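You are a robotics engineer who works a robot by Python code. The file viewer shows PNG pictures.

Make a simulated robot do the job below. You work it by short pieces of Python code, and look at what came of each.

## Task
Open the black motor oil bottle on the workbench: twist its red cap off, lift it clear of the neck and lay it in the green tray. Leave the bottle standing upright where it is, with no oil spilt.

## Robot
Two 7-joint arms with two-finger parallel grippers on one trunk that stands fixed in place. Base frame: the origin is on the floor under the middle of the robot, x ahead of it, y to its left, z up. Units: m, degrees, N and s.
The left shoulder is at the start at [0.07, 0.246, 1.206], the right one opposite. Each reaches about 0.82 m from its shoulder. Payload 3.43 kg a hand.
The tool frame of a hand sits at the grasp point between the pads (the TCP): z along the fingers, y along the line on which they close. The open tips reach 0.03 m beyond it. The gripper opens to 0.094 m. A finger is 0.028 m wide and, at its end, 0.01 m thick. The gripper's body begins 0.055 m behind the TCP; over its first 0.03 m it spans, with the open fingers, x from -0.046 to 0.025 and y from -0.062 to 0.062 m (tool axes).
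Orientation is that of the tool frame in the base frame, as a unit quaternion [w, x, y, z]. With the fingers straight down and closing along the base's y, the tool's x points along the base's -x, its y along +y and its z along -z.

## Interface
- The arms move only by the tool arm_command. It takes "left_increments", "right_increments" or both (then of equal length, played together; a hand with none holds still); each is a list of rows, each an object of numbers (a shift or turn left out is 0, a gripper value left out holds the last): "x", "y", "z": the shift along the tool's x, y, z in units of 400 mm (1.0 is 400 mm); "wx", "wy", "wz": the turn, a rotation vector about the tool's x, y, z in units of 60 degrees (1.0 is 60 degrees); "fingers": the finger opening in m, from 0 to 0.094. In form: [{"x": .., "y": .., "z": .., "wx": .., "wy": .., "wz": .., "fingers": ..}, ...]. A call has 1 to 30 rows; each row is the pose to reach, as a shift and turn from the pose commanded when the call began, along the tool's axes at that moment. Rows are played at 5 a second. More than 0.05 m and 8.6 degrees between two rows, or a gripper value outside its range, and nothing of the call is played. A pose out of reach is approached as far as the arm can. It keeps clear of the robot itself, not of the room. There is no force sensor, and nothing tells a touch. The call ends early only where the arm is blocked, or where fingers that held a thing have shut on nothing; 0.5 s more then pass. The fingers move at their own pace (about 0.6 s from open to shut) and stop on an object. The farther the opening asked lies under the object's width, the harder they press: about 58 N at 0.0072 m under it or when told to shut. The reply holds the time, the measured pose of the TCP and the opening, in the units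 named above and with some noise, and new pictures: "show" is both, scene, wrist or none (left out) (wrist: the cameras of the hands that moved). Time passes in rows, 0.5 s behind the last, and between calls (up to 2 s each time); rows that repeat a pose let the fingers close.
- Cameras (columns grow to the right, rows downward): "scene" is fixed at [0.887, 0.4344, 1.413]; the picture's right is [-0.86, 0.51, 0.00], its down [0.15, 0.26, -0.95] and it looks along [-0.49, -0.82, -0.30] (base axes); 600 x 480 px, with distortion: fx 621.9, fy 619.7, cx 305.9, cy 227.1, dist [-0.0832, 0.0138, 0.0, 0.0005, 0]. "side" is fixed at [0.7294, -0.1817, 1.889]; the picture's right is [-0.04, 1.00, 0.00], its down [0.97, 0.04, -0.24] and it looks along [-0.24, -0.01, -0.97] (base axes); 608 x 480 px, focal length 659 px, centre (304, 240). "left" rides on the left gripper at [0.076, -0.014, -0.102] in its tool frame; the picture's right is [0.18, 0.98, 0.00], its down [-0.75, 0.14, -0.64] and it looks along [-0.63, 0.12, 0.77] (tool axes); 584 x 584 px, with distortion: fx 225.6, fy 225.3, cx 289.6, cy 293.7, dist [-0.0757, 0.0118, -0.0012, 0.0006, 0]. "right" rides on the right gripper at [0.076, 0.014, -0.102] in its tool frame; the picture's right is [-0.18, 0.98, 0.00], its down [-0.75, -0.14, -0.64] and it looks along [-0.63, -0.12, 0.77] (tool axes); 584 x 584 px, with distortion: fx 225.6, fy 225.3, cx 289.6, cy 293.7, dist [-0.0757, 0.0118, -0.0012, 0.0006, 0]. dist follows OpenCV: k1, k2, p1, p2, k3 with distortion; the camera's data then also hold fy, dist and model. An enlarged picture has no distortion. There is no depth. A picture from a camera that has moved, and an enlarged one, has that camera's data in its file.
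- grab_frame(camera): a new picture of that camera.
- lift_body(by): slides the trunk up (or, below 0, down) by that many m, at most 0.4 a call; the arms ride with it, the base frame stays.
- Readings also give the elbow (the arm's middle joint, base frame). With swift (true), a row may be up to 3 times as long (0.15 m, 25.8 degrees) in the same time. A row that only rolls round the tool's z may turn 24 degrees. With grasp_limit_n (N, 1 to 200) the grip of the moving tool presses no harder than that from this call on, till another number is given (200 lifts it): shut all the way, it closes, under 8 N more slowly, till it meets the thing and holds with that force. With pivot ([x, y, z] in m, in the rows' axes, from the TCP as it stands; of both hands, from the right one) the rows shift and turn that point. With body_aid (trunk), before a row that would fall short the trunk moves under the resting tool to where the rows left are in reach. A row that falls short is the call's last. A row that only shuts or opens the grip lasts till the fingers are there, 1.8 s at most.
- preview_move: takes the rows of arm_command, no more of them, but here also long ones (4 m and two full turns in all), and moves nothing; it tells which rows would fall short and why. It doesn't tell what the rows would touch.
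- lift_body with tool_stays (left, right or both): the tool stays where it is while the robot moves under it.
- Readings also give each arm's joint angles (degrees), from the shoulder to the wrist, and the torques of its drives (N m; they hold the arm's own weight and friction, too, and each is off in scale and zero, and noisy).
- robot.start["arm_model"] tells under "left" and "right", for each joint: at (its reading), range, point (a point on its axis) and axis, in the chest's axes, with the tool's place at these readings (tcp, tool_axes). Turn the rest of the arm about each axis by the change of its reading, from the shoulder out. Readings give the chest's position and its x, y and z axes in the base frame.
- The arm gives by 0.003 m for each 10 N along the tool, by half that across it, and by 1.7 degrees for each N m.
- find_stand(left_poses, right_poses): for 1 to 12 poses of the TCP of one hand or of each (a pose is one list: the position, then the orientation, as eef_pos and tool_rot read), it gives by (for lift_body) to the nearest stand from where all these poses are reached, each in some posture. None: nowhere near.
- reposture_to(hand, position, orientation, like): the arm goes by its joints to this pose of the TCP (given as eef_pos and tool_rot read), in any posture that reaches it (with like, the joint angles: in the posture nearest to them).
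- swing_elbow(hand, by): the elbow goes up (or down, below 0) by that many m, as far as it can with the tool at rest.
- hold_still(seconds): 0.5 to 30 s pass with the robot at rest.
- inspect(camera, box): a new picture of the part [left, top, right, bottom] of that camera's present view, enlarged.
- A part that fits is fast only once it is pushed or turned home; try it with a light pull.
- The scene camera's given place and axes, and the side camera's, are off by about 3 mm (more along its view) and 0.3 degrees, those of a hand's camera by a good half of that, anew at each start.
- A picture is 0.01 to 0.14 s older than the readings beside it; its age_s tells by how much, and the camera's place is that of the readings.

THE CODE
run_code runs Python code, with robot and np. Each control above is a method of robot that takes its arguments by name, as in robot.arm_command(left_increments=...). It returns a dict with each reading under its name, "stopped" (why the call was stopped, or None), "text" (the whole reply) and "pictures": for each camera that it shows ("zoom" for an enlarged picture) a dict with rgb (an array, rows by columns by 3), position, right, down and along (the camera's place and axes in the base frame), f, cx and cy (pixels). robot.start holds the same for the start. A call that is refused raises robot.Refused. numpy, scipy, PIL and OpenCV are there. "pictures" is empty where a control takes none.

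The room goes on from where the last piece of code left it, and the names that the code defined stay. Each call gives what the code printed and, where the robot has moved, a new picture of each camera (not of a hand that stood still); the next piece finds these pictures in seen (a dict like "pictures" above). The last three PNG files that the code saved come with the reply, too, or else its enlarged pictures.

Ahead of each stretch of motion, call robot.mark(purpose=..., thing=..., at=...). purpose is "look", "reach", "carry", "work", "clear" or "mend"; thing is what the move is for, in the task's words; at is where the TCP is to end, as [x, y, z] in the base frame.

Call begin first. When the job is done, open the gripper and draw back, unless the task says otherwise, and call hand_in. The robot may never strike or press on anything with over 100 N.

Request:
begin()

```text
The code runs in /workdir/runs/start0.
clock: 0.0
left_eef_pos: [0.4242, 0.0042, 1.3184]
left_tool_rot: [0.0, 0.0, 1.0, 0.0]
left_width: 0.0941
left_joint angles: [165.8, -2.7, 39.8, 77.3, 28.2, -109.4, 74.6]
left_joint torques: [9.06, 6.9, 1.07, -8.34, 0.06, 0.03, 0.06]
left_elbow: [0.1651, 0.2129, 1.4809]
right_eef_pos: [0.472, -0.3769, 1.3438]
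right_tool_rot: [0.0, 0.0, 1.0, 0.0]
right_width: 0.094
right_joint angles: [163.5, -7.0, -31.8, 74.1, 155.4, 116.8, 112.8]
right_joint torques: [11.07, -2.79, -2.19, -9.03, 0.15, -0.05, -0.05]
right_elbow: [0.1772, -0.2262, 1.476]
trunk travel left (down, up): [-0.786, 0.054]
chest position: [-0.0006, 0.0001, 1.2059]
chest axes: [[1.0, -0.0004, -0.0001], [0.0004, 1.0, 0.0001], [0.0001, -0.0001, 1.0]]
at 0 s; pictures: scene, right, left, side
```

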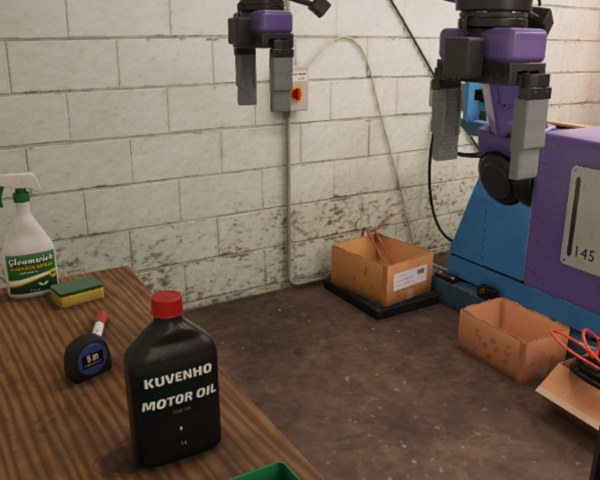

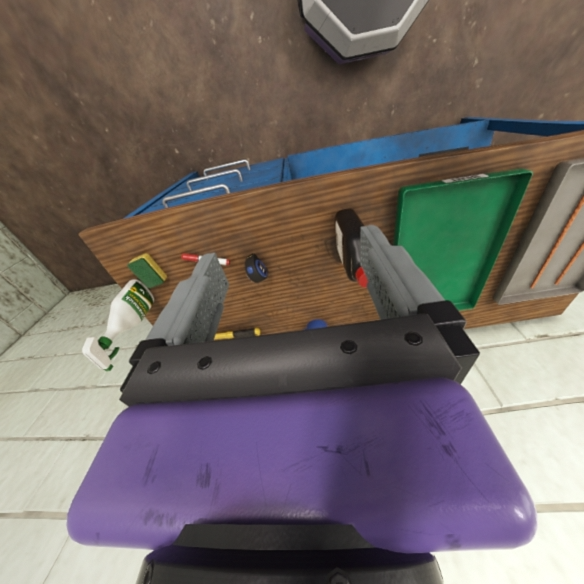

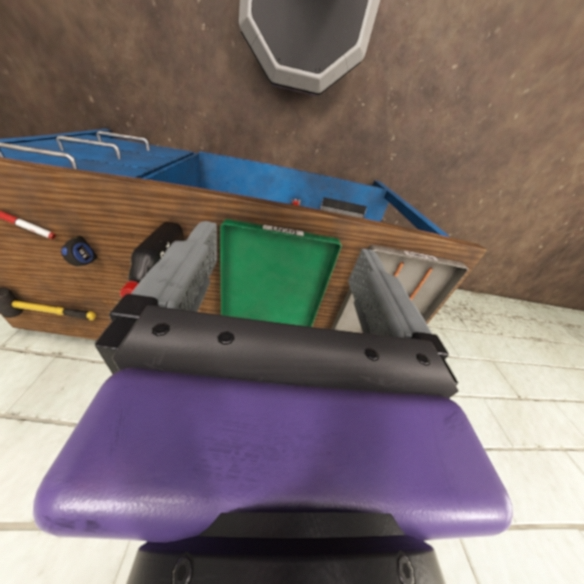

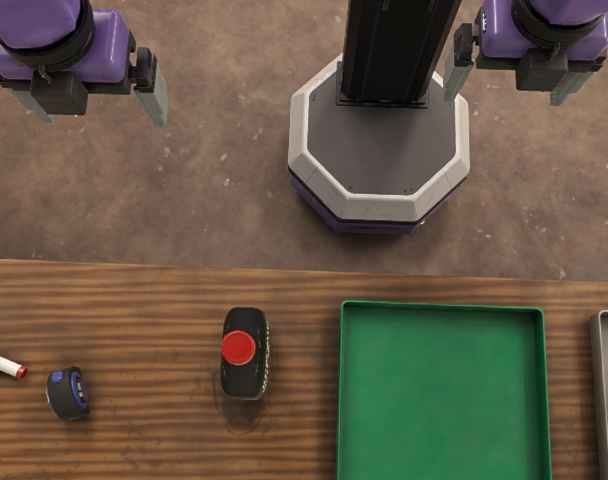

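```python
import json
s=robot.start
print(s.keys())
print(json.dumps(s['arm_model'],default=lambda o:np.asarray(o).tolist())[:4000])
for k,p in s['pictures'].items():
    print(k,{a:b for a,b in p.items() if a!='rgb'})
z1=robot.inspect(camera='scene',box=[90,280,270,480])
z2=robot.inspect(camera='side',box=[185,295,305,415])
for z in (z1,z2):
    print({a:(b if a!='rgb' else b.shape) for a,b in z['pictures']['zoom'].items()})
```

```text
dict_keys(['stopped', 'text', 'clock', 'left_eef_pos', 'left_tool_rot', 'left_width', 'left_joint angles', 'left_joint torques', 'left_elbow', 'right_eef_pos', 'right_tool_rot', 'right_width', 'right_joint angles', 'right_joint torques', 'right_elbow', 'trunk travel left (down, up)', 'chest position', 'chest axes', 'pictures', 'arm_model'])
{"left": {"at": [165.77, -2.7, 39.83, 77.34, 28.22, -109.43, 74.62], "range": [[-66.0, 170.0], [-23.0, 147.0], [-147.0, 147.0], [2.0, 144.0], [-164.0, 164.0], [-164.0, 164.0], [-172.0, 172.0]], "point": [[0.0699, 0.1772, 0.0001], [0.0699, 0.2464, 0.0001], [0.0912, 0.2423, 0.0842], [0.1628, 0.2138, 0.274], [0.2478, 0.1487, 0.3033], [0.4236, 0.0044, 0.3033], [0.4236, 0.0043, 0.2483]], "axis": [[0.0, -1.0, 0.0001], [-0.9694, 0.0, 0.2456], [-0.2454, 0.047, -0.9683], [0.6298, 0.7671, -0.1223], [-0.7729, 0.6346, 0.0004], [-0.8352, -0.2293, 0.5], [-0.0003, 0.0003, 1.0]], "slides": [false, false, false, false, false, false, false], "tcp": [0.4236, 0.0043, 0.1133], "tool_axes": [[-1.0, 0.0003, -0.0003], [0.0003, 1.0, -0.0003], [0.0003, -0.0003, -1.0]]}, "right": {"at": [163.51, -7.03, -31.79, 74.09, 155.43, 116.77, 112.83], "range": [[-66.0, 170.0], [-23.0, 147.0], [-147.0, 147.0], [2.0, 144.0], [-164.0, 164.0], [-164.0, 164.0], [-172.0, 172.0]], "point": [[0.0699, -0.177, 0.0001], [0.0699, -0.2462, 0.0001],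 [0.0943, -0.2355, 0.0828], [0.1761, -0.2262, 0.2703], [0.2714, -0.2687, 0.3084], [0.4712, -0.3754, 0.3285], [0.4713, -0.3754, 0.2735]], "axis": [[0.0, -1.0, 0.0001], [0.9589, 0.0, -0.2837], [0.2816, 0.1224, 0.9517], [0.4756, 0.8436, -0.2493], [0.8786, -0.4693, 0.0884], [0.7988, 0.3357, -0.4993], [0.0011, 0.0001, -1.0]], "slides": [false, false, false, false, false, false, false], "tcp": [0.4714, -0.3754, 0.1385], "tool_axes": [[-1.0, 0.0004, -0.0011], [0.0004, 1.0, 0.0001], [0.0011, 0.0001, -1.0]]}}
scene {'position': array([0.887 , 0.4344, 1.413 ]), 'right': array([-0.8575,  0.5144,  0.    ]), 'down': array([ 0.1535,  0.2558, -0.9545]), 'along': array([-0.491 , -0.8185, -0.2983]), 'f': 621.9, 'cx': 305.9, 'cy': 227.1, 'fy': 619.7, 'dist': array([-0.0832,  0.0138,  0.    ,  0.0005,  0.    ]), 'model': 'radial', 'age_s': 0.123}
right {'position': array([ 0.3959, -0.3608,  1.446 ]), 'right': array([1.844e-01, 9.829e-01, 8.000e-04]), 'down': array([ 0.7527, -0.1417,  0.6428]), 'along': array([ 0.6319, -0.118 , -0.766 ]), 'f': 225.6, 'cx': 289.6, 'cy': 293.7, 'fy': 225.3, 'dist': array([-0.0757,  0.0118, -0.0012,  0.0006,  0.    ]), 'model': 'radial', 'age_s': 0.026}
left {'position': array([ 0.3473, -0.0099,  1.4207]), 'right': array([-1.828e-01,  9.831e-01, -9.000e-04]), 'down': array([0.7544, 0.1408, 0.6412]), 'along': array([ 0.6305,  0.1165, -0.7674]), 'f': 225.6, 'cx': 289.6, 'cy': 293.7, 'fy': 225.3, 'dist': array([-0.0757,  0.0118, -0.0012,  0.0006,  0.    ]), 'model': 'radial', 'age_s': 0.047}
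side {'position': array([ 0.7294, -0.1817,  1.889 ]), 'right': array([-0.0379,  0.9993,  0.    ]), 'down': array([ 0.9698,  0.0368, -0.2411]), 'along': array([-0.241 , -0.0091, -0.9705]), 'f': 659.4, 'cx': 304.0, 'cy': 240.0, 'age_s': 0.108}
{'position': array([0.887 , 0.4344, 1.413 ]), 'right': array([-0.8575,  0.5144,  0.    ]), 'down': array([ 0.1535,  0.2558, -0.9545]), 'along': array([-0.491 , -0.8185, -0.2983]), 'f': 1438.8, 'cx': 597.5, 'cy': -123.1, 'age_s': 0.123, 'rgb': (479, 600, 3)}
{'position': array([ 0.7294, -0.1817,  1.889 ]), 'right': array([-0.0379,  0.9993,  0.    ]), 'down': array([ 0.9698,  0.0368, -0.2411]), 'along': array([-0.241 , -0.0091, -0.9705]), 'f': 2637.6, 'cx': 540.0, 'cy': -220.0, 'age_s': 0.108, 'rgb': (480, 608, 3)}
at 0 s; pictures: 002_zoom.png, 003_zoom.png
```

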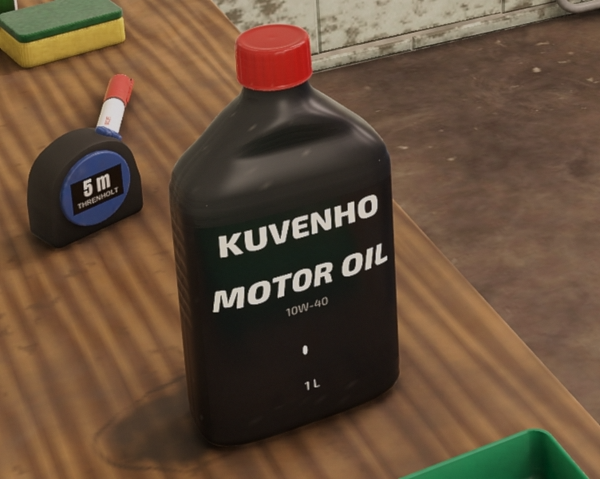

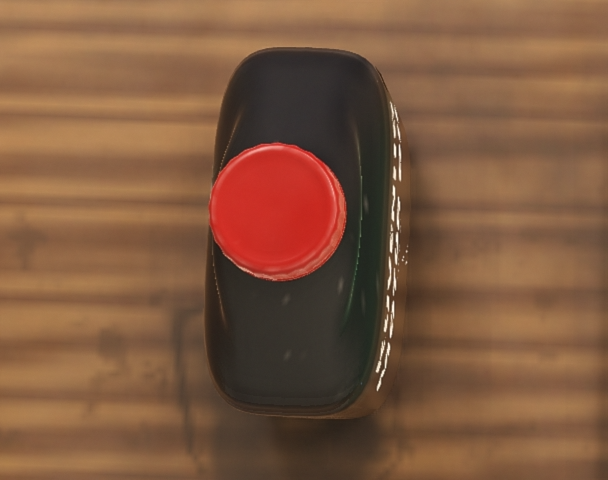

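```python
import cv2
from PIL import Image
from scipy.spatial.transform import Rotation as Rot
def ray(p,u,v):
    f=p['f']; fy=p.get('fy',f)
    if 'dist' in p and p['dist'] is not None:
        K=np.array([[f,0,p['cx']],[0,fy,p['cy']],[0,0,1]])
        xy=cv2.undistortPointsIter(np.array([[[u,v]]],float),K,np.array(p['dist'],float),None,None,(3,100,1e-9))[0,0]
    else:
        xy=[(u-p['cx'])/f,(v-p['cy'])/fy]
    d=np.array(p['along'])+xy[0]*np.array(p['right'])+xy[1]*np.array(p['down'])
    return np.array(p['position'],float),d/np.linalg.norm(d)
def proj(p,X):
    X=np.atleast_2d(X)-np.array(p['position'])
    z=X@np.array(p['along']); x=X@np.array(p['right'])/z; y=X@np.array(p['down'])/z
    if 'dist' in p and p['dist'] is not None:
        k1,k2,p1,p2,k3=p['dist']; r2=x*x+y*y
        k=1+k1*r2+k2*r2*r2+k3*r2**3
        x,y=x*k+2*p1*x*y+p2*(r2+2*x*x), y*k+p1*(r2+2*y*y)+2*p2*x*y
    return np.c_[p['f']*x+p['cx'],p.get('fy',p['f'])*y+p['cy']]
def tri(*rays):
    A=np.zeros((3,3));b=np.zeros(3)
    for o,d in rays:
        M=np.eye(3)-np.outer(d,d);A+=M;b+=M@o
    X=np.linalg.solve(A,b)
    return X,[float(np.linalg.norm(np.cross(X-o,d))) for o,d in rays]
def onz(r,z):
    o,d=r; return o+d*(z-o[2])/d[2]
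P0=s['pictures']
Z1=z1['pictures']['zoom'];Z2=z2['pictures']['zoom']
print('cap top',tri(ray(Z1,273,39),ray(Z2,273,208)))
z3=robot.inspect(camera='scene',box=[130,278,205,338]); Z3=z3['pictures']['zoom']
z4=robot.inspect(camera='scene',box=[200,380,330,480]); Z4=z4['pictures']['zoom']
z5=robot.inspect(camera='side',box=[310,250,430,350]); Z5=z5['pictures']['zoom']
```

```text
cap top (array([ 0.66891019, -0.26371919,  1.10002917]), [0.0019364144682012608, 0.0019364144682013488])
at 0 s; pictures: 004_zoom.png, 005_zoom.png, 006_zoom.png
```

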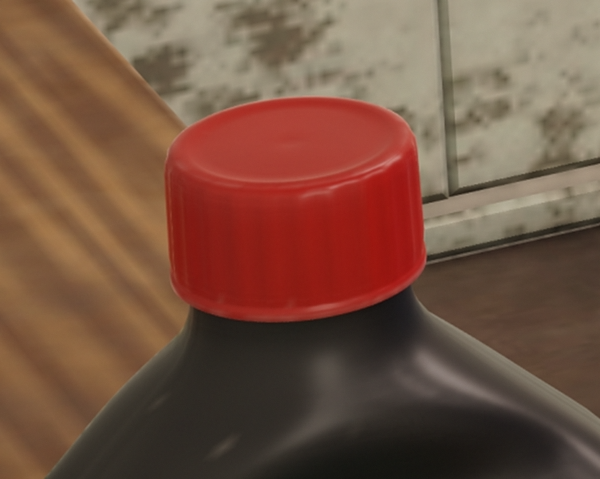

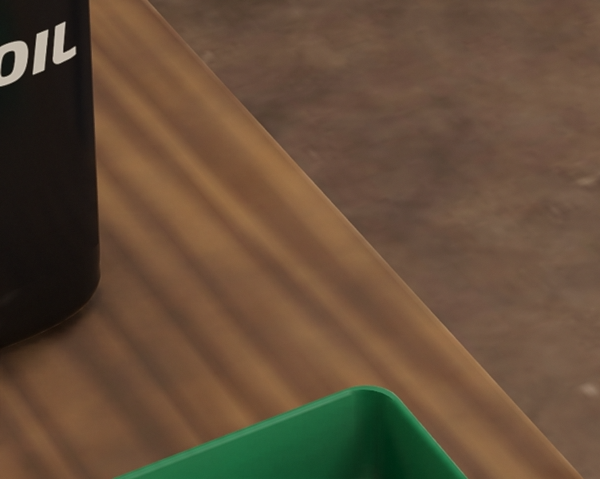

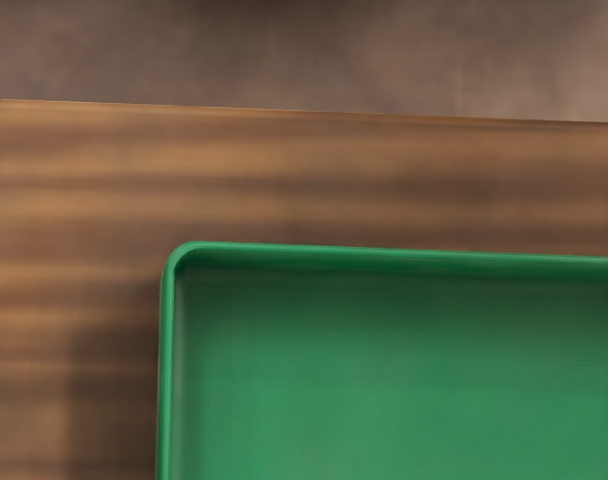

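```python
print('cap top',tri(ray(Z3,291,142),ray(Z2,273,207)))
print('tray corner',tri(ray(Z4,372,388),ray(Z5,174,251)))
# bench edge: planes
def plane(p,a,b):
    o,d1=ray(p,*a);_,d2=ray(p,*b);n=np.cross(d1,d2);n/=np.linalg.norm(n);return n,n@o
n1,c1=plane(Z4,(151,0),(583,478))
for uv in [(0,99),(607,122)]:
    o,d=ray(Z5,*uv); print('edge',o+d*(c1-n1@o)/(n1@d))
for uv in [(0,259),(607,282)]:
    o,d=ray(P0['side'],*uv); print('edge',o+d*(c1-n1@o)/(n1@d))
C=np.array([0.669,-0.264,1.1])
dz=(C-Z3['position'])@Z3['along']; print(dz,Z3['f'],'capdia',253*dz/Z3['f'])
dz=(C-Z2['position'])@Z2['along']; print('capdia',132*dz/Z2['f'])
z6=robot.inspect(camera='right',box=[300,190,410,300]); Z6=z6['pictures']['zoom']
z7=robot.inspect(camera='left',box=[100,205,210,315]); Z7=z7['pictures']['zoom']
z8=robot.inspect(camera='right',box=[380,150,560,330]); Z8=z8['pictures']['zoom']
```

```text
cap top (array([ 0.66893575, -0.26370068,  1.10102536]), [0.0021845003288508743, 0.0021845003288506275])
tray corner (array([ 0.58212679, -0.12994893,  0.9065634 ]), [0.002843899710279122, 0.002843899710279202])
edge [ 0.52355778 -0.18521578  0.85859403]
edge [0.52354175 0.01601096 0.85783739]
edge [ 0.52358463 -0.67496477  0.8604169 ]
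edge [0.52350764 0.29200759 0.85678104]
0.7720463 4866.5 capdia 0.040137206185143326
capdia 0.03908702515923567
at 0 s; pictures: 007_zoom.png, 008_zoom.png, 009_zoom.png
```

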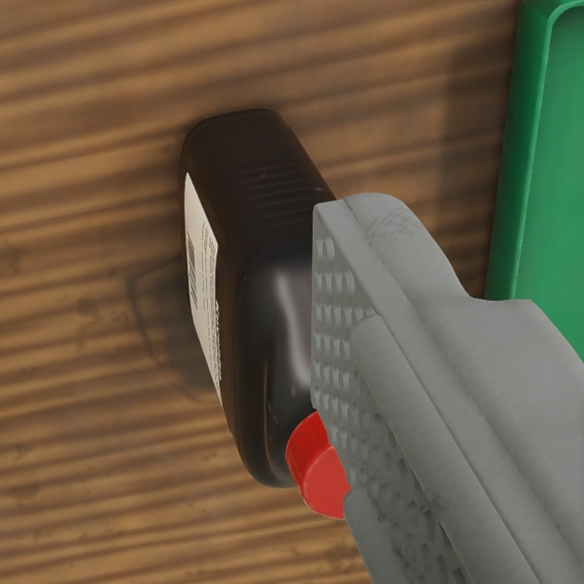

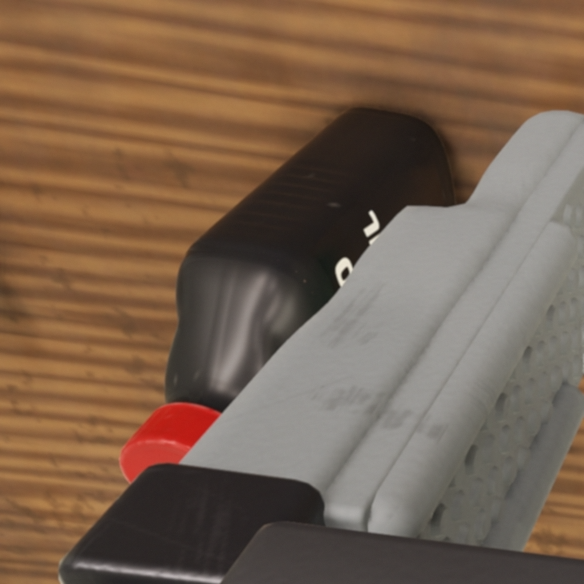

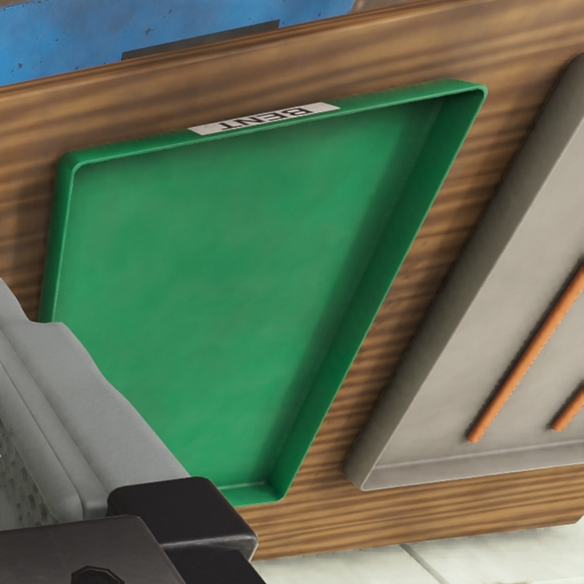

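```python
print('corner1',tri(ray(Z4,372,388),ray(Z5,174,251),ray(Z8,76,166)))
print('corner1',tri(ray(Z5,174,251),ray(Z8,76,166)))
print('corner1',tri(ray(Z4,372,388),ray(Z8,76,166)))
z9=robot.inspect(camera='side',box=[490,260,608,353]); Z9=z9['pictures']['zoom']
z10=robot.inspect(camera='left',box=[205,195,355,345]); Z10=z10['pictures']['zoom']
z11=robot.inspect(camera='side',box=[0,335,120,430]); Z11=z11['pictures']['zoom']
```

```text
corner1 (array([ 0.58384846, -0.12773569,  0.9104993 ]), [0.0030241493649854952, 0.004034256408976653, 0.0021130840940737547])
corner1 (array([ 0.58171199, -0.12989674,  0.92032608]), [0.0002876849044303084, 0.000287684904430517])
corner1 (array([ 0.58632921, -0.12605651,  0.90999757]), [0.0009174443674350217, 0.0009174443674351606])
at 0 s; pictures: 010_zoom.png, 011_zoom.png, 012_zoom.png
```

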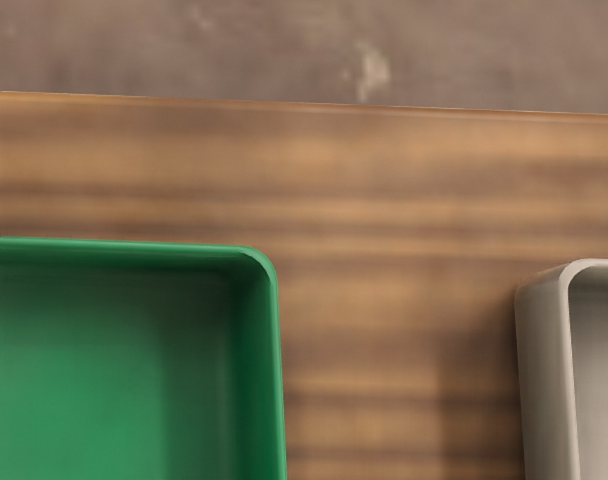

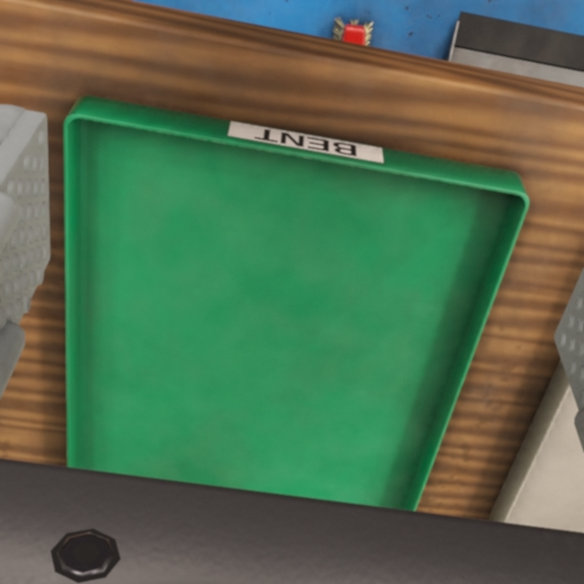

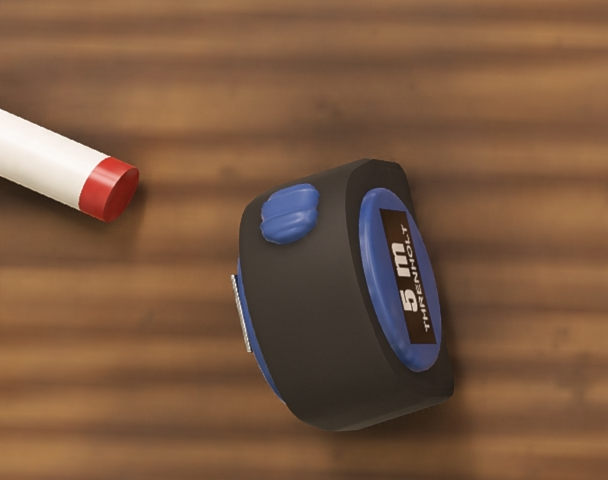

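```python
print('corner1',tri(ray(Z4,372,388),ray(Z5,176,252),ray(Z8,76,166),ray(Z10,71,119)))
print('corner1 hands',tri(ray(Z8,76,166),ray(Z10,71,119)))
print('corner2',tri(ray(Z9,264,256),ray(Z8,484,90),ray(Z10,525,198)))
print('corner2 hands',tri(ray(Z8,484,90),ray(Z10,525,198)))
print('far corner', onz(ray(Z8,280,499),0.913))
# bench edge w/ hand cameras
n1,c1=plane(Z8,(0,87),(398,7))
for uv in [(0,259),(607,282)]:
    o,d=ray(P0['side'],*uv); print('edge',o+d*(c1-n1@o)/(n1@d))
for uv in [(151,0),(583,478)]:
    o,d=ray(Z4,*uv); print('edge',o+d*(c1-n1@o)/(n1@d))
def ring(c,a,b,z,yaw=0,n=4):
    t=np.linspace(0,2*np.pi,90)
    x=a*np.sign(np.cos(t))*abs(np.cos(t))**(2/n); y=b*np.sign(np.sin(t))*abs(np.sin(t))**(2/n)
    cs,sn=np.cos(np.radians(yaw)),np.sin(np.radians(yaw))
    return np.c_[c[0]+cs*x-sn*y,c[1]+sn*x+cs*y,np.full(len(t),z)]
def overlay(p,curves):
    im=np.ascontiguousarray(p['rgb']).copy()
    for c in curves:
        uv=proj(p,c)
        cv2.polylines(im,[(uv*16).astype(np.int32)],False,(0,255,255),1,cv2.LINE_AA,4)
    return im
def montage(ims,name,cols=2):
    h=max(i.shape[0] for i in ims);w=max(i.shape[1] for i in ims)
    rows=(len(ims)+cols-1)//cols
    M=np.zeros((h*rows,w*cols,3),np.uint8)
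    for k,i in enumerate(ims):
        M[(k//cols)*h:(k//cols)*h+i.shape[0],(k%cols)*w:(k%cols)*w+i.shape[1]]=i
    Image.fromarray(M).save(name)
c=[0.670,-0.263]
cur=[ring(c,.02,.02,1.103,n=2),ring(c,.02,.02,1.079,n=2),ring(c,.06,.03,1.02,3),ring(c,.06,.03,.875,3)]
montage([overlay(p,cur) for p in (Z1,Z2,Z6,Z7)],'m.png')
```

```text
corner1 (array([ 0.58438253, -0.12754272,  0.91121287]), [0.0029643018867758475, 0.0040408833675698135, 0.0013783866026997364, 0.0012445796759258043])
corner1 hands (array([ 0.58417421, -0.12739749,  0.91416122]), [0.0001169555424377386, 0.00011695554243787604])
corner2 (array([0.58242858, 0.16181211, 0.91796649]), [0.002296230098394568, 0.0017990665769683442, 0.000544345774014241])
corner2 hands (array([0.58396439, 0.16217429, 0.91556446]), [0.00022396693810941936, 0.0002239669381095234])
far corner [1.01506152 0.16560442 0.913     ]
edge [ 0.52478405 -0.6720902   0.86641111]
edge [0.52701898 0.28392884 0.87438479]
edge [ 0.52647624 -0.4059648   0.86386714]
edge [ 0.52756898 -0.1138922   0.86447823]
at 0 s; pictures: m.png
```

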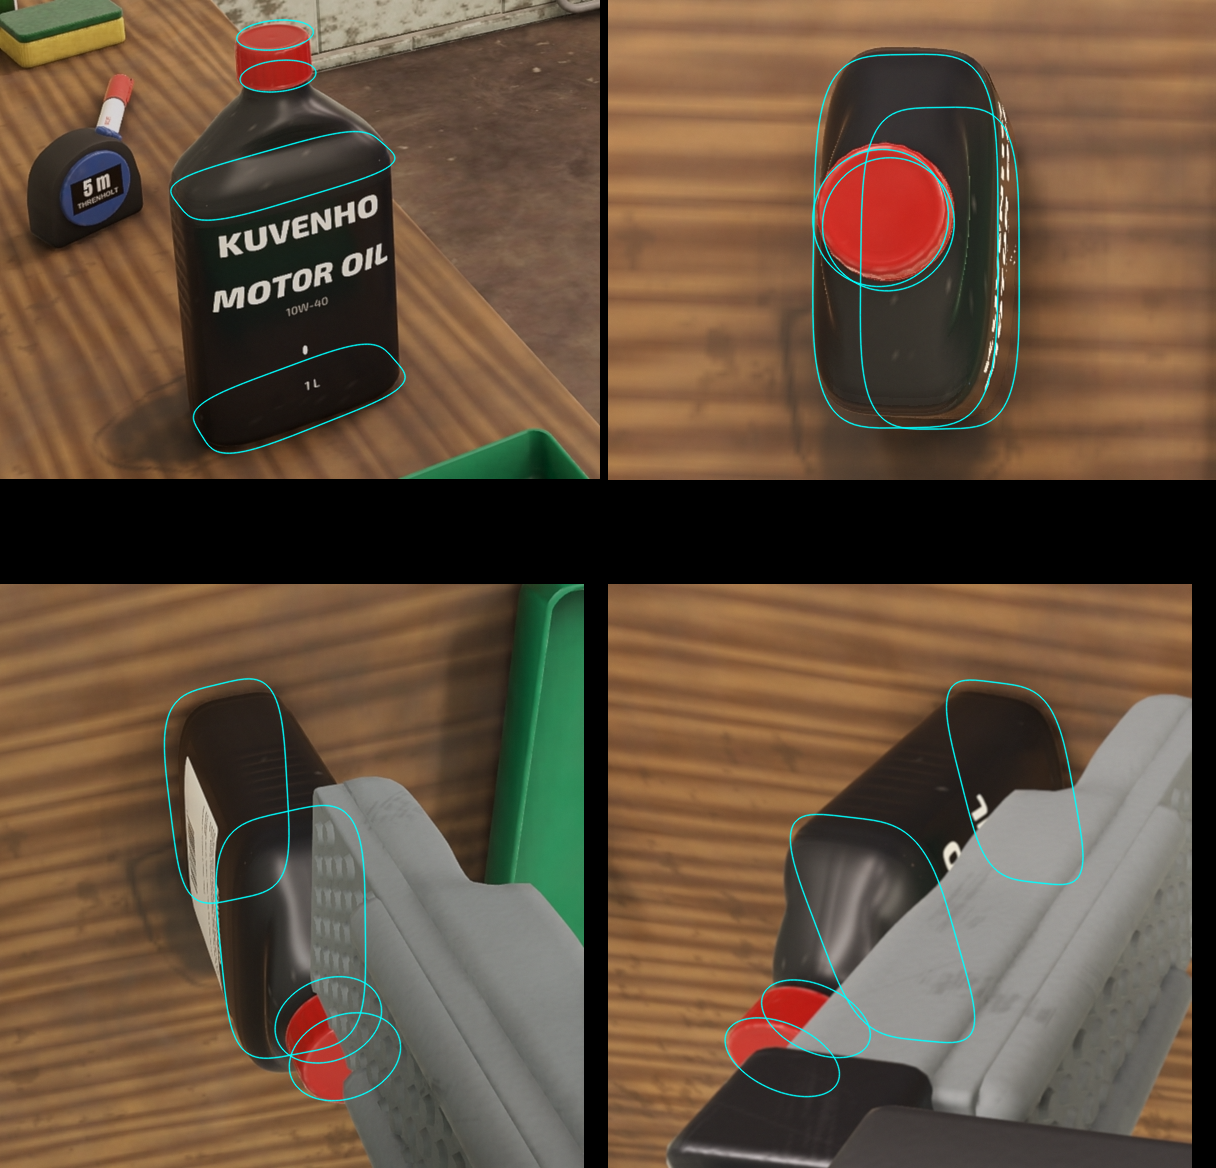

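```python
AM=s['arm_model']
def fk(h,q,full=False):
    m=AM[h]; R=np.eye(3); t=np.zeros(3); pts=[]
    for i in range(7):
        a=np.array(m['axis'][i]);a=a/np.linalg.norm(a); p=np.array(m['point'][i])
        pts.append(R@p+t)
        Ri=Rot.from_rotvec(a*np.radians(q[i]-m['at'][i])).as_matrix()
        t=R@(p-Ri@p)+t; R=R@Ri
    P=R@np.array(m['tcp'])+t; A=R@np.array(m['tool_axes']).T
    return (P,A,pts) if full else (P,A)
for e in (2,5,10,15,20,25,30,35,40,50):
    q=list(AM['left']['at']);q[3]=e
    P,A,pts=fk('left',q,True); print(e,round(np.linalg.norm(pts[5]-pts[1]),4))
def quat(R):
    x,y,z,w=Rot.from_matrix(R).as_quat(); return [w,x,y,z]
def mat(q): return Rot.from_quat([q[1],q[2],q[3],q[0]]).as_matrix()
def Rz(d): return Rot.from_euler('z',d,degrees=True).as_matrix()
def Ry(d): return Rot.from_euler('y',d,degrees=True).as_matrix()
DOWN=np.diag([-1.,1,-1])
def side(yaw,pitch,up=True):
    B=np.array([[0,0,1],[0,-1,0],[1,0,0]],float) if up else np.array([[0,0,1],[0,1,0],[-1,0,0]],float)
    return Rz(yaw)@Ry(pitch)@B
C=np.array([0.673,-0.261])
for yaw in (0,-5,-8,-10,-12,-15,-20):
  for pitch in (0,10,20):
    R=side(yaw,pitch); p=np.r_[C,1.0]-0.035*Rz(yaw)[:,0]
    r=robot.find_stand(left_poses=[list(p)+quat(R)],right_poses=[[*C,1.108]+quat(DOWN),[*C,1.14]+quat(DOWN)])
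    w=p-0.19*R[:,2]
    print(yaw,pitch,r.get('by'),round(np.linalg.norm(w-[.07,.2464,1.17]),3),r['text'][:100].replace('\n',' '))
```

```text
2 0.6249
5 0.626
10 0.6268
15 0.6264
20 0.6248
25 0.6221
30 0.6182
35 0.6131
40 0.6068
50 0.5909
0 0 None 0.655 by: None
0 10 None 0.649 by: None
0 20 None 0.648 by: None
-5 0 None 0.641 by: None
-5 10 None 0.635 by: None
-5 20 None 0.634 by: None
-8 0 None 0.633 by: None
-8 10 None 0.627 by: None
-8 20 None 0.627 by: None
-10 0 None 0.627 by: None
-10 10 None 0.621 by: None
-10 20 None 0.622 by: None
-12 0 None 0.623 by: None
-12 10 None 0.617 by: None
-12 20 None 0.617 by: None
-15 0 None 0.616 by: None
-15 10 None 0.61 by: None
-15 20 None 0.611 by: None
-20 0 None 0.606 by: None
-20 10 None 0.6 by: None
-20 20 None 0.601 by: None
at 0 s; pictures: scene, side
```

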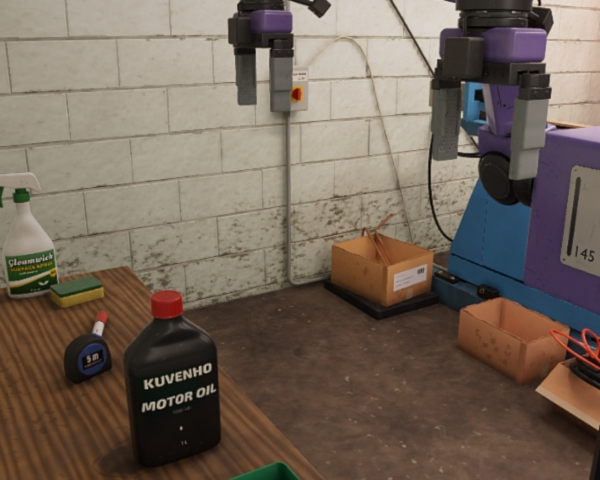

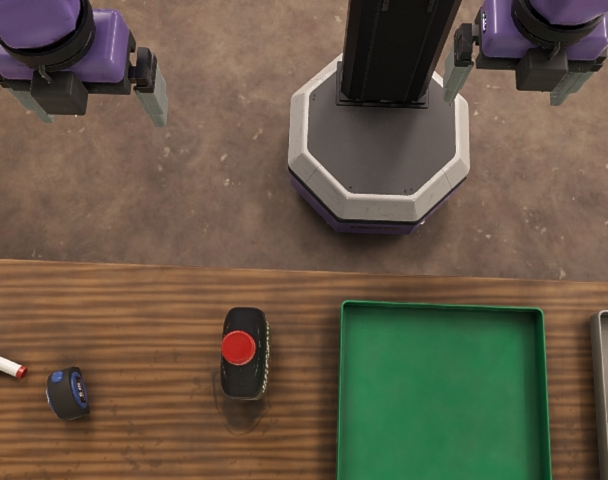

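```python
from scipy.optimize import least_squares
def ik(h,p,R,q0,zc=1.2059,margin=1.0,w=1e-5):
    rg=np.array(AM[h]['range'],float); lo=rg[:,0]+margin; hi=rg[:,1]-margin; lo[3]=14
    q0=np.clip(np.array(q0,float),lo+1e-3,hi-1e-3)
    pt=np.array(p)-[0,0,zc]
    def f(q):
        P,A=fk(h,q)
        return np.r_[P-pt,0.3*Rot.from_matrix(A@R.T).as_rotvec(),w*np.radians(q-q0)]
    r=least_squares(f,q0,bounds=(lo,hi),xtol=1e-9,ftol=1e-9,gtol=1e-12,max_nfev=80)
    return r.x,np.linalg.norm(r.fun[:6])
print('right',robot.find_stand(right_poses=[[*C,1.108]+quat(DOWN),[*C,1.14]+quat(DOWN),[.645,-.05,.91]+quat(DOWN)])['by'])
for yaw in (-16,-18,-20,-22,-24,-26,-28,-32):
  out=[]
  for pitch in (0,10,20,30):
    R=side(yaw,pitch); p=np.r_[C,1.005]-0.045*Rz(yaw)[:,0]
    r=robot.find_stand(left_poses=[list(p)+quat(R)])
    q,e=ik('left',p,R,[70,-20,80,60,0,-30,0])
    out.append((pitch,r['by'],round(e,4)))
  print(yaw,out,q.round(0))
```

```text
right None
-16 [(0, -0.2, np.float64(0.0134)), (10, -0.1, np.float64(0.0091)), (20, -0.1, np.float64(0.0093)), (30, None, np.float64(0.014))] [ 75. -22.  90.  46.   2.  63.  57.]
-18 [(0, -0.2, np.float64(0.0082)), (10, -0.1, np.float64(0.0038)), (20, -0.1, np.float64(0.0042)), (30, None, np.float64(0.0093))] [ 75. -22.  90.  45.   4.  61.  56.]
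-20 [(0, -0.2, np.float64(0.0033)), (10, -0.1, np.float64(0.0)), (20, -0.1, np.float64(0.0)), (30, None, np.float64(0.0048))] [ 75. -22.  90.  44.   5.  59.  55.]
-22 [(0, -0.2, np.float64(0.0)), (10, -0.1, np.float64(0.0)), (20, -0.1, np.float64(0.0)), (30, -0.1, np.float64(0.0004))] [ 75. -22.  90.  44.   7.  56.  54.]
-24 [(0, -0.2, np.float64(0.0)), (10, -0.1, np.float64(0.0)), (20, -0.1, np.float64(0.0)), (30, -0.1, np.float64(0.0))] [ 66. -22. 107.  45.  -6.  57.  42.]
-26 [(0, -0.2, np.float64(0.0)), (10, -0.1, np.float64(0.0)), (20, -0.1, np.float64(0.0)), (30, -0.1, np.float64(0.0))] [ 66. -20. 106.  47.  -3.  55.  41.]
-28 [(0, -0.2, np.float64(0.0)), (10, -0.1, np.float64(0.0)), (20, -0.1, np.float64(0.0)), (30, -0.1, np.float64(0.0))] [ 67. -19. 105.  48.   0.  54.  40.]
-32 [(0, -0.2, np.float64(0.0)), (10, -0.1, np.float64(0.0)), (20, -0.1, np.float64(0.0)), (30, -0.1, np.float64(0.0))] [ 68. -16. 103.  50.   7.  50.  37.]
at 0 s; pictures: scene, side
```

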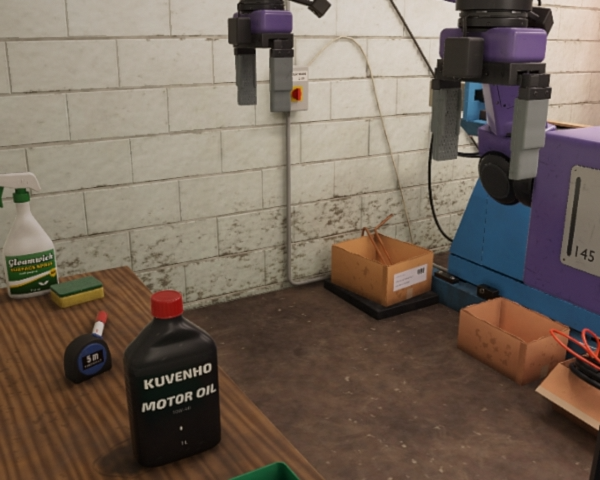

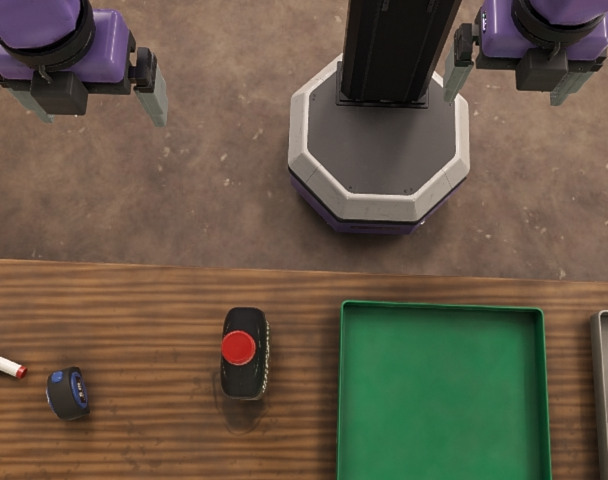

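```python
ST=dict(s)
def pose(h,st=None):
    st=st or ST
    return np.array(st[h+'_eef_pos'],float),mat(st[h+'_tool_rot'])
CMD={h:pose(h) for h in ('left','right')}
def rows(h,poses):
    p0,R0=CMD[h]; out=[]
    for ps in poses:
        p,R=ps[0],ps[1]
        d=R0.T@(np.array(p)-p0)/0.4; w=np.degrees(Rot.from_matrix(R0.T@R).as_rotvec())/60
        r=dict(x=d[0],y=d[1],z=d[2],wx=w[0],wy=w[1],wz=w[2])
        if len(ps)>2 and ps[2] is not None: r['fingers']=ps[2]
        out.append({k:float(v) for k,v in r.items()})
    return out
for x in (0.63,0.64,0.65,0.66,0.673):
    print(x,robot.find_stand(right_poses=[[x,C[1],1.108]+quat(DOWN)])['by'])
r=robot.preview_move(right_increments=rows('right',[([*C,1.16],DOWN),([*C,1.14],DOWN),([*C,1.108],DOWN)])); print(r['text']); print(r.keys())
for yaw in (-20,-22,-25,-28):
  for up in (True,False):
    R=side(yaw,15,up); p=np.r_[C,1.005]-0.045*Rz(yaw)[:,0]
    r=robot.preview_move(left_increments=rows('left',[(p-0.08*R[:,2],R),(p,R)])); print(yaw,up,r['text'])
```

```text
0.63 0.0
0.64 0.0
0.65 0.0
0.66 None
0.673 None
every row is in reach
dict_keys(['stopped', 'text', 'every row is in reach', 'pictures'])
-20 True every row is in reach
-20 False every row is in reach
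-22 True every row is in reach
-22 False every row is in reach
-25 True every row is in reach
-25 False every row is in reach
-28 True every row is in reach
-28 False every row is in reach
at 0 s; pictures: scene, side
```

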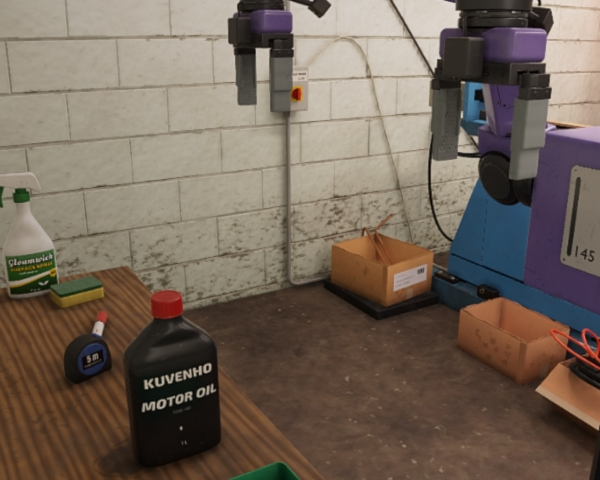

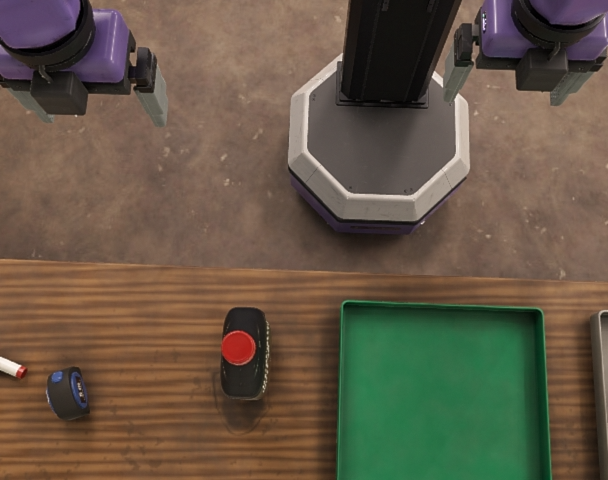

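```python
for yaw in (-18,-16,-14,-12,-10):
  for pitch in (5,15):
    R=side(yaw,pitch,True); p=np.r_[C,1.005]-0.045*Rz(yaw)[:,0]
    r=robot.preview_move(left_increments=rows('left',[(p-0.08*R[:,2],R),(p,R)])); print(yaw,pitch,r['text'][:400])
q=s['right_joint angles']
for t in np.linspace(0,1,6):
    p=(1-t)*CMD['right'][0]+t*np.r_[C,1.108]
    q,e=ik('right',p,DOWN,q); print(q.round(0),round(e,4),fk('right',q,True)[2][3].round(3))
q2,e=ik('right',p,Rz(20)@DOWN,q);print(q2.round(0))
```

```text
-18 5 left hand would fall short: row 2 (row 2: the arm would meet the robot's body; short by 0.015 m and 0.0 degrees; the last pose is in reach with the trunk moved by -0.15 m; with body_aid the robot looks for a place from which the rows are in reach)
-18 15 left hand would fall short: row 2 (row 2: the arm would meet the robot's body; short by 0.011 m and 0.0 degrees; the last pose is in reach with the trunk moved by -0.15 m; with body_aid the robot looks for a place from which the rows are in reach)
-16 5 left hand would fall short: row 2 (row 2: the arm would meet the robot's body; short by 0.027 m and 0.0 degrees; the last pose is in reach with the trunk moved by -0.15 m; with body_aid the robot looks for a place from which the rows are in reach)
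-16 15 left hand would fall short: row 2 (row 2: the arm would meet the robot's body; short by 0.02 m and 0.0 degrees; the last pose is in reach with the trunk moved by -0.1 m; with body_aid the robot looks for a place from which the rows are in reach)
-14 5 left hand would fall short: row 2 (row 2: the arm would meet the robot's body; short by 0.039 m and 0.0 degrees; the last pose is in reach with the trunk moved by -0.15 m; with body_aid the robot looks for a place from which the rows are in reach)
-14 15 left hand would fall short: row 2 (row 2: the arm would meet the robot's body; short by 0.033 m and 0.0 degrees; the last pose is in reach with the trunk moved by -0.15 m; with body_aid the robot looks for a place from which the rows are in reach)
-12 5 left hand would fall short: row 2 (row 2: the arm would meet the robot's body; short by 0.06 m and 0.0 degrees; no clear posture reaches the last pose from here; with body_aid the robot looks for a place from which the rows are in reach)
-12 15 left hand would fall short: row 2 (row 2: the arm would meet the robot's body; short by 0.046 m and 0.0 degrees; no clear posture reaches the last pose from here; with body_aid the robot looks for a place from which the rows are in reach)
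-10 5 left hand would fall short: row 1, 2 (row 1: the arm would meet the robot's body; short by 0.005 m and 2.0 degrees; no clear posture reaches the last pose from here; with body_aid the robot looks for a place from which the rows are in reach)
-10 15 left hand would fall short: row 2 (row 2: the arm would meet the robot's body; short by 0.068 m and 0.0 degrees; no clear posture reaches the last pose from here; with body_aid the robot looks for a place from which the rows are in reach)
[163.  -7. -32.  74. 155. 117. 113.] 0.0 [ 0.177 -0.227  0.27 ]
[159.  -4. -24.  74. 158. 107. 124.] 0.0 [ 0.198 -0.236  0.261]
[152.  -3. -19.  71. 161. 100. 132.] 0.0 [ 0.229 -0.239  0.243]
[144.  -2. -14.  65. 161.  96. 139.] 0.0 [ 0.264 -0.243  0.216]
[133.  -2. -12.  55. 162.  94. 143.] 0.0 [ 0.302 -0.24   0.176]
[118.  -3. -11.  37. 161.  98. 145.] 0.0 [ 0.339 -0.239  0.112]
[118.  -1.  -8.  37. 158.  98. 126.]
at 0 s; pictures: scene, side
```

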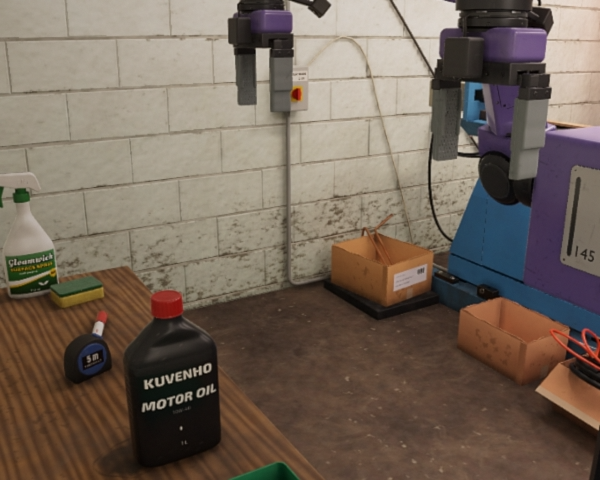

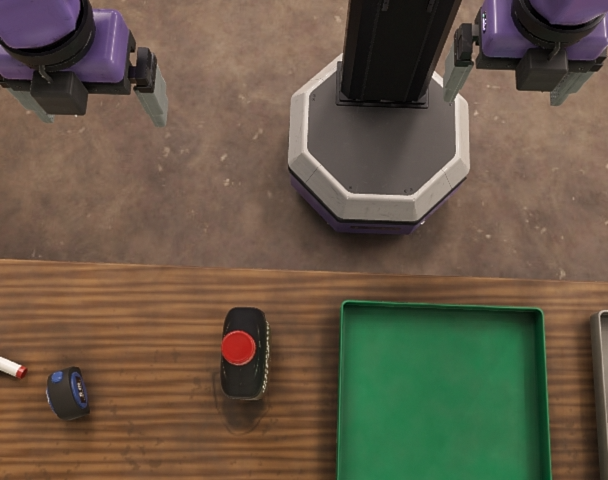

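```python
from scipy.spatial.transform import Slerp
from math import comb
def ease(n): 
    t=np.arange(1,n+1)/n; return t*t*(3-2*t)
def path(h,ctrl,R1,n,f=None,start=None):
    p0,R0=start or CMD[h]; P=[np.array(p0)]+[np.array(c,float) for c in ctrl]; k=len(P)-1
    sl=Slerp([0,1],Rot.from_matrix([R0,R1])); out=[]
    for t in ease(n):
        p=sum(comb(k,i)*t**i*(1-t)**(k-i)*P[i] for i in range(k+1))
        out.append((p,sl(min(t,1.0)).as_matrix(),f))
    return out
CMD={h:(pose(h)[0],DOWN.copy()) for h in ('left','right')}
YAW=-22; U=Rz(YAW)[:,0]; V=Rz(YAW)[:,1]
RL=side(YAW,15,False)
G=np.r_[C,1.0]-0.046*U-0.007*V; PRE=G-0.07*RL[:,2]
print(G,PRE)
Lp=path('left',[PRE-0.10*RL[:,2],PRE],RL,16)
RR=Rz(-10)@DOWN
Rp=path('right',[[0.64,-0.27,1.23],[*C,1.15]],RR,16)
q=s['left_joint angles']
for p,R,_ in Lp+[(G,RL,0)]:
    q,e=ik('left',p,R,q); print(p.round(3),q.round(0),round(e,4),(fk('left',q,True)[2][3]+[0,0,1.206]).round(3))
print(robot.preview_move(left_increments=rows('left',Lp+[(G,RL),(G,RL)]),right_increments=rows('right',Rp+[Rp[-1],([*C,1.108],RR)]))['text'])
for extra in (0.005,0.01,0.015,0.02):
    print(extra,robot.preview_move(left_increments=rows('left',Lp+[(G+extra*U,RL)]))['text'])
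```

```text
[ 0.6277273  -0.25025838  1.        ] [ 0.56503594 -0.22492943  1.01811733]
[ 0.425 -0.     1.312] [ 166.   -3.   40.   78.   27. -107.   73.] 0.0 [0.163 0.212 1.48 ]
[ 0.429 -0.012  1.295] [ 166.   -4.   41.   81.   23. -100.   71.] 0.0 [0.162 0.207 1.479]
[ 0.434 -0.03   1.27 ] [165.  -5.  42.  84.  17. -90.  69.] 0.0 [0.164 0.201 1.478]
[ 0.441 -0.052  1.239] [164.  -7.  44.  87.   9. -79.  67.] 0.0 [0.168 0.191 1.474]
[ 0.45  -0.077  1.204] [162.  -9.  46.  90.  -1. -67.  68.] 0.0 [0.177 0.179 1.468]
[ 0.46  -0.102  1.17 ] [158. -12.  48.  92. -14. -56.  73.] 0.0 [0.191 0.164 1.458]
[ 0.472 -0.127  1.136] [155. -16.  49.  93. -30. -46.  81.] 0.0 [0.204 0.146 1.444]
[ 0.485 -0.15   1.106] [150. -20.  49.  92. -50. -41.  95.] 0.0 [0.22  0.128 1.426]
[ 0.499 -0.17   1.08 ] [142. -22.  50.  90. -73. -42. 112.] 0.0 [0.244 0.119 1.401]
[ 0.512 -0.186  1.059] [133. -22.  52.  88. -92. -49. 125.] 0.0 [0.273 0.117 1.369]
[ 0.526 -0.2    1.043] [ 124.  -22.   52.   85. -106.  -55.  133.] 0.0 [0.295 0.116 1.337]
[ 0.538 -0.21   1.032] [ 117.  -22.   52.   82. -117.  -60.  137.] 0.0 [0.31  0.116 1.307]
[ 0.549 -0.217  1.025] [ 111.  -22.   52.   79. -126.  -63.  139.] 0.0 [0.319 0.116 1.283]
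[ 0.557 -0.222  1.021] [ 107.  -22.   52.   76. -132.  -65.  140.] 0.0 [0.324 0.116 1.265]
[ 0.563 -0.224  1.019] [ 105.  -22.   52.   74. -136.  -66.  141.] 0.0 [0.326 0.117 1.255]
[ 0.565 -0.225  1.018] [ 104.  -22.   52.   74. -138.  -66.  141.] 0.0 [0.327 0.117 1.251]
[ 0.628 -0.25   1.   ] [  76.  -22.   77.   46. -163.  -54.  110.] 0.0 [0.318 0.111 1.137]
every row is in reach
0.005 left hand would fall short: row 17 (row 17: the arm would meet the robot's body; short by 0.01 m and 0.0 degrees; the last pose is in reach with the trunk moved by -0.15 m; with body_aid the robot looks for a place from which the rows are in reach)
0.01 left hand would fall short: row 17 (row 17: the arm would meet the robot's body; short by 0.008 m and 0.0 degrees; the last pose is in reach with the trunk moved by -0.05 m; with body_aid the robot looks for a place from which the rows are in reach)
0.015 left hand would fall short: row 17 (row 17: the arm would meet the robot's body; short by 0.019 m and 0.0 degrees; the last pose is in reach with the trunk moved by -0.1 m; with body_aid the robot looks for a place from which the rows are in reach)
0.02 left hand would fall short: row 17 (row 17: the arm would meet the robot's body; short by 0.017 m and 0.0 degrees; the last pose is in reach with the trunk moved by -0.1 m; with body_aid the robot looks for a place from which the rows are in reach)
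at 0 s; pictures: scene, side
```

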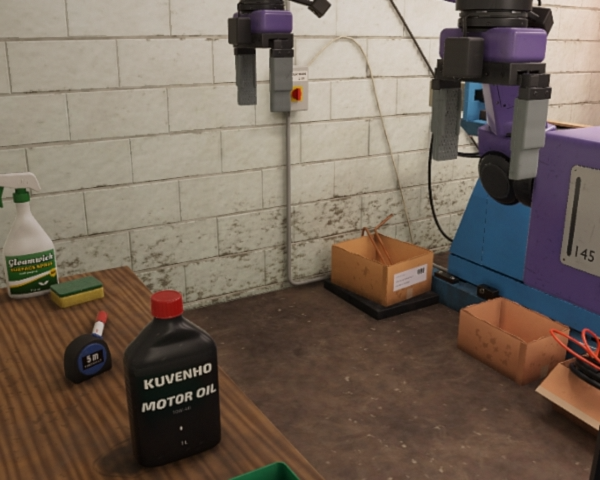

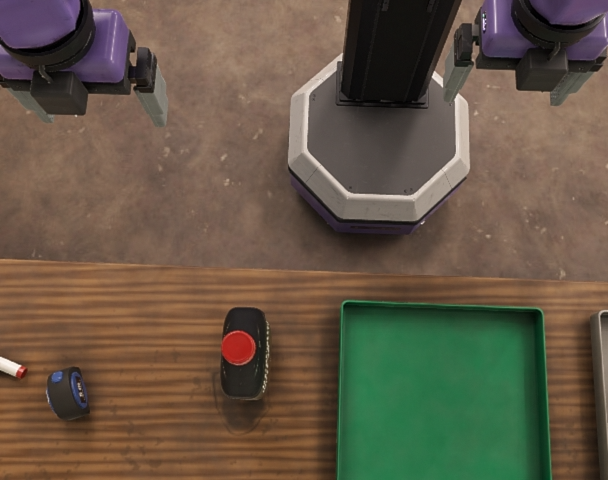

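```python
for yaw in (-22,-24,-25):
  for pitch in (10,15,20):
    U=Rz(yaw)[:,0]; V=Rz(yaw)[:,1]; RL=side(yaw,pitch,False)
    G=np.r_[C,1.005]-0.046*U-0.007*V; PRE=G-0.07*RL[:,2]
    Lp=path('left',[PRE-0.08*RL[:,2]+[0,.03,0],PRE],RL,16)
    ds=[-.05,-.03,-.015,-.005,0,.004,.008,.012,.016,.02,.024]
    t=robot.preview_move(left_increments=rows('left',Lp+[(G+d*U,RL) for d in ds]))['text']
    print(yaw,pitch,t[:150])
c=[0.672,-0.261]
cur=[ring(c,.02,.02,1.101,n=2),ring(c,.02,.02,1.078,n=2),ring(c,.058,.027,1.02,0),ring(c,.058,.027,.88,0)]
montage([overlay(p,cur) for p in (Z1,Z2,Z6,Z7)],'m.png')
```

```text
-22 10 left hand would fall short: row 22, 23, 24, 25, 26, 27 (row 22: the arm would meet the robot's body; short by 0.004 m and 0.0 degrees; the last pose i
-22 15 left hand would fall short: row 23, 24, 25, 26, 27 (row 23: the arm would meet the robot's body; short by 0.004 m and 0.0 degrees; the last pose is in
-22 20 left hand would fall short: row 24, 25, 26, 27 (row 24: the arm would meet the robot's body; short by 0.008 m and 0.0 degrees; no clear posture reache
-24 10 left hand would fall short: row 23, 24, 25, 26, 27 (row 23: the arm would meet the robot's body; short by 0.004 m and 0.0 degrees; the last pose is in
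-24 15 left hand would fall short: row 25, 26, 27 (row 25: the arm would meet the robot's body; short by 0.006 m and 0.0 degrees; the last pose is in reach w
-24 20 left hand would fall short: row 25, 26, 27 (row 25: the arm would meet the robot's body; short by 0.005 m and 0.0 degrees; the last pose is in reach w
-25 10 left hand would fall short: row 24, 25, 26, 27 (row 24: joint 2, 5 at its end (1 is at the shoulder); short by 0.007 m and 0.0 degrees; the last pose 
-25 15 left hand would fall short: row 26, 27 (row 26: the arm would meet the robot's body; short by 0.007 m and 0.0 degrees; the last pose is in reach with 
-25 20 left hand would fall short: row 26, 27 (row 26: the arm would meet the robot's body; short by 0.006 m and 0.0 degrees; no clear posture reaches the la
at 0 s; pictures: scene, side, m.png
```

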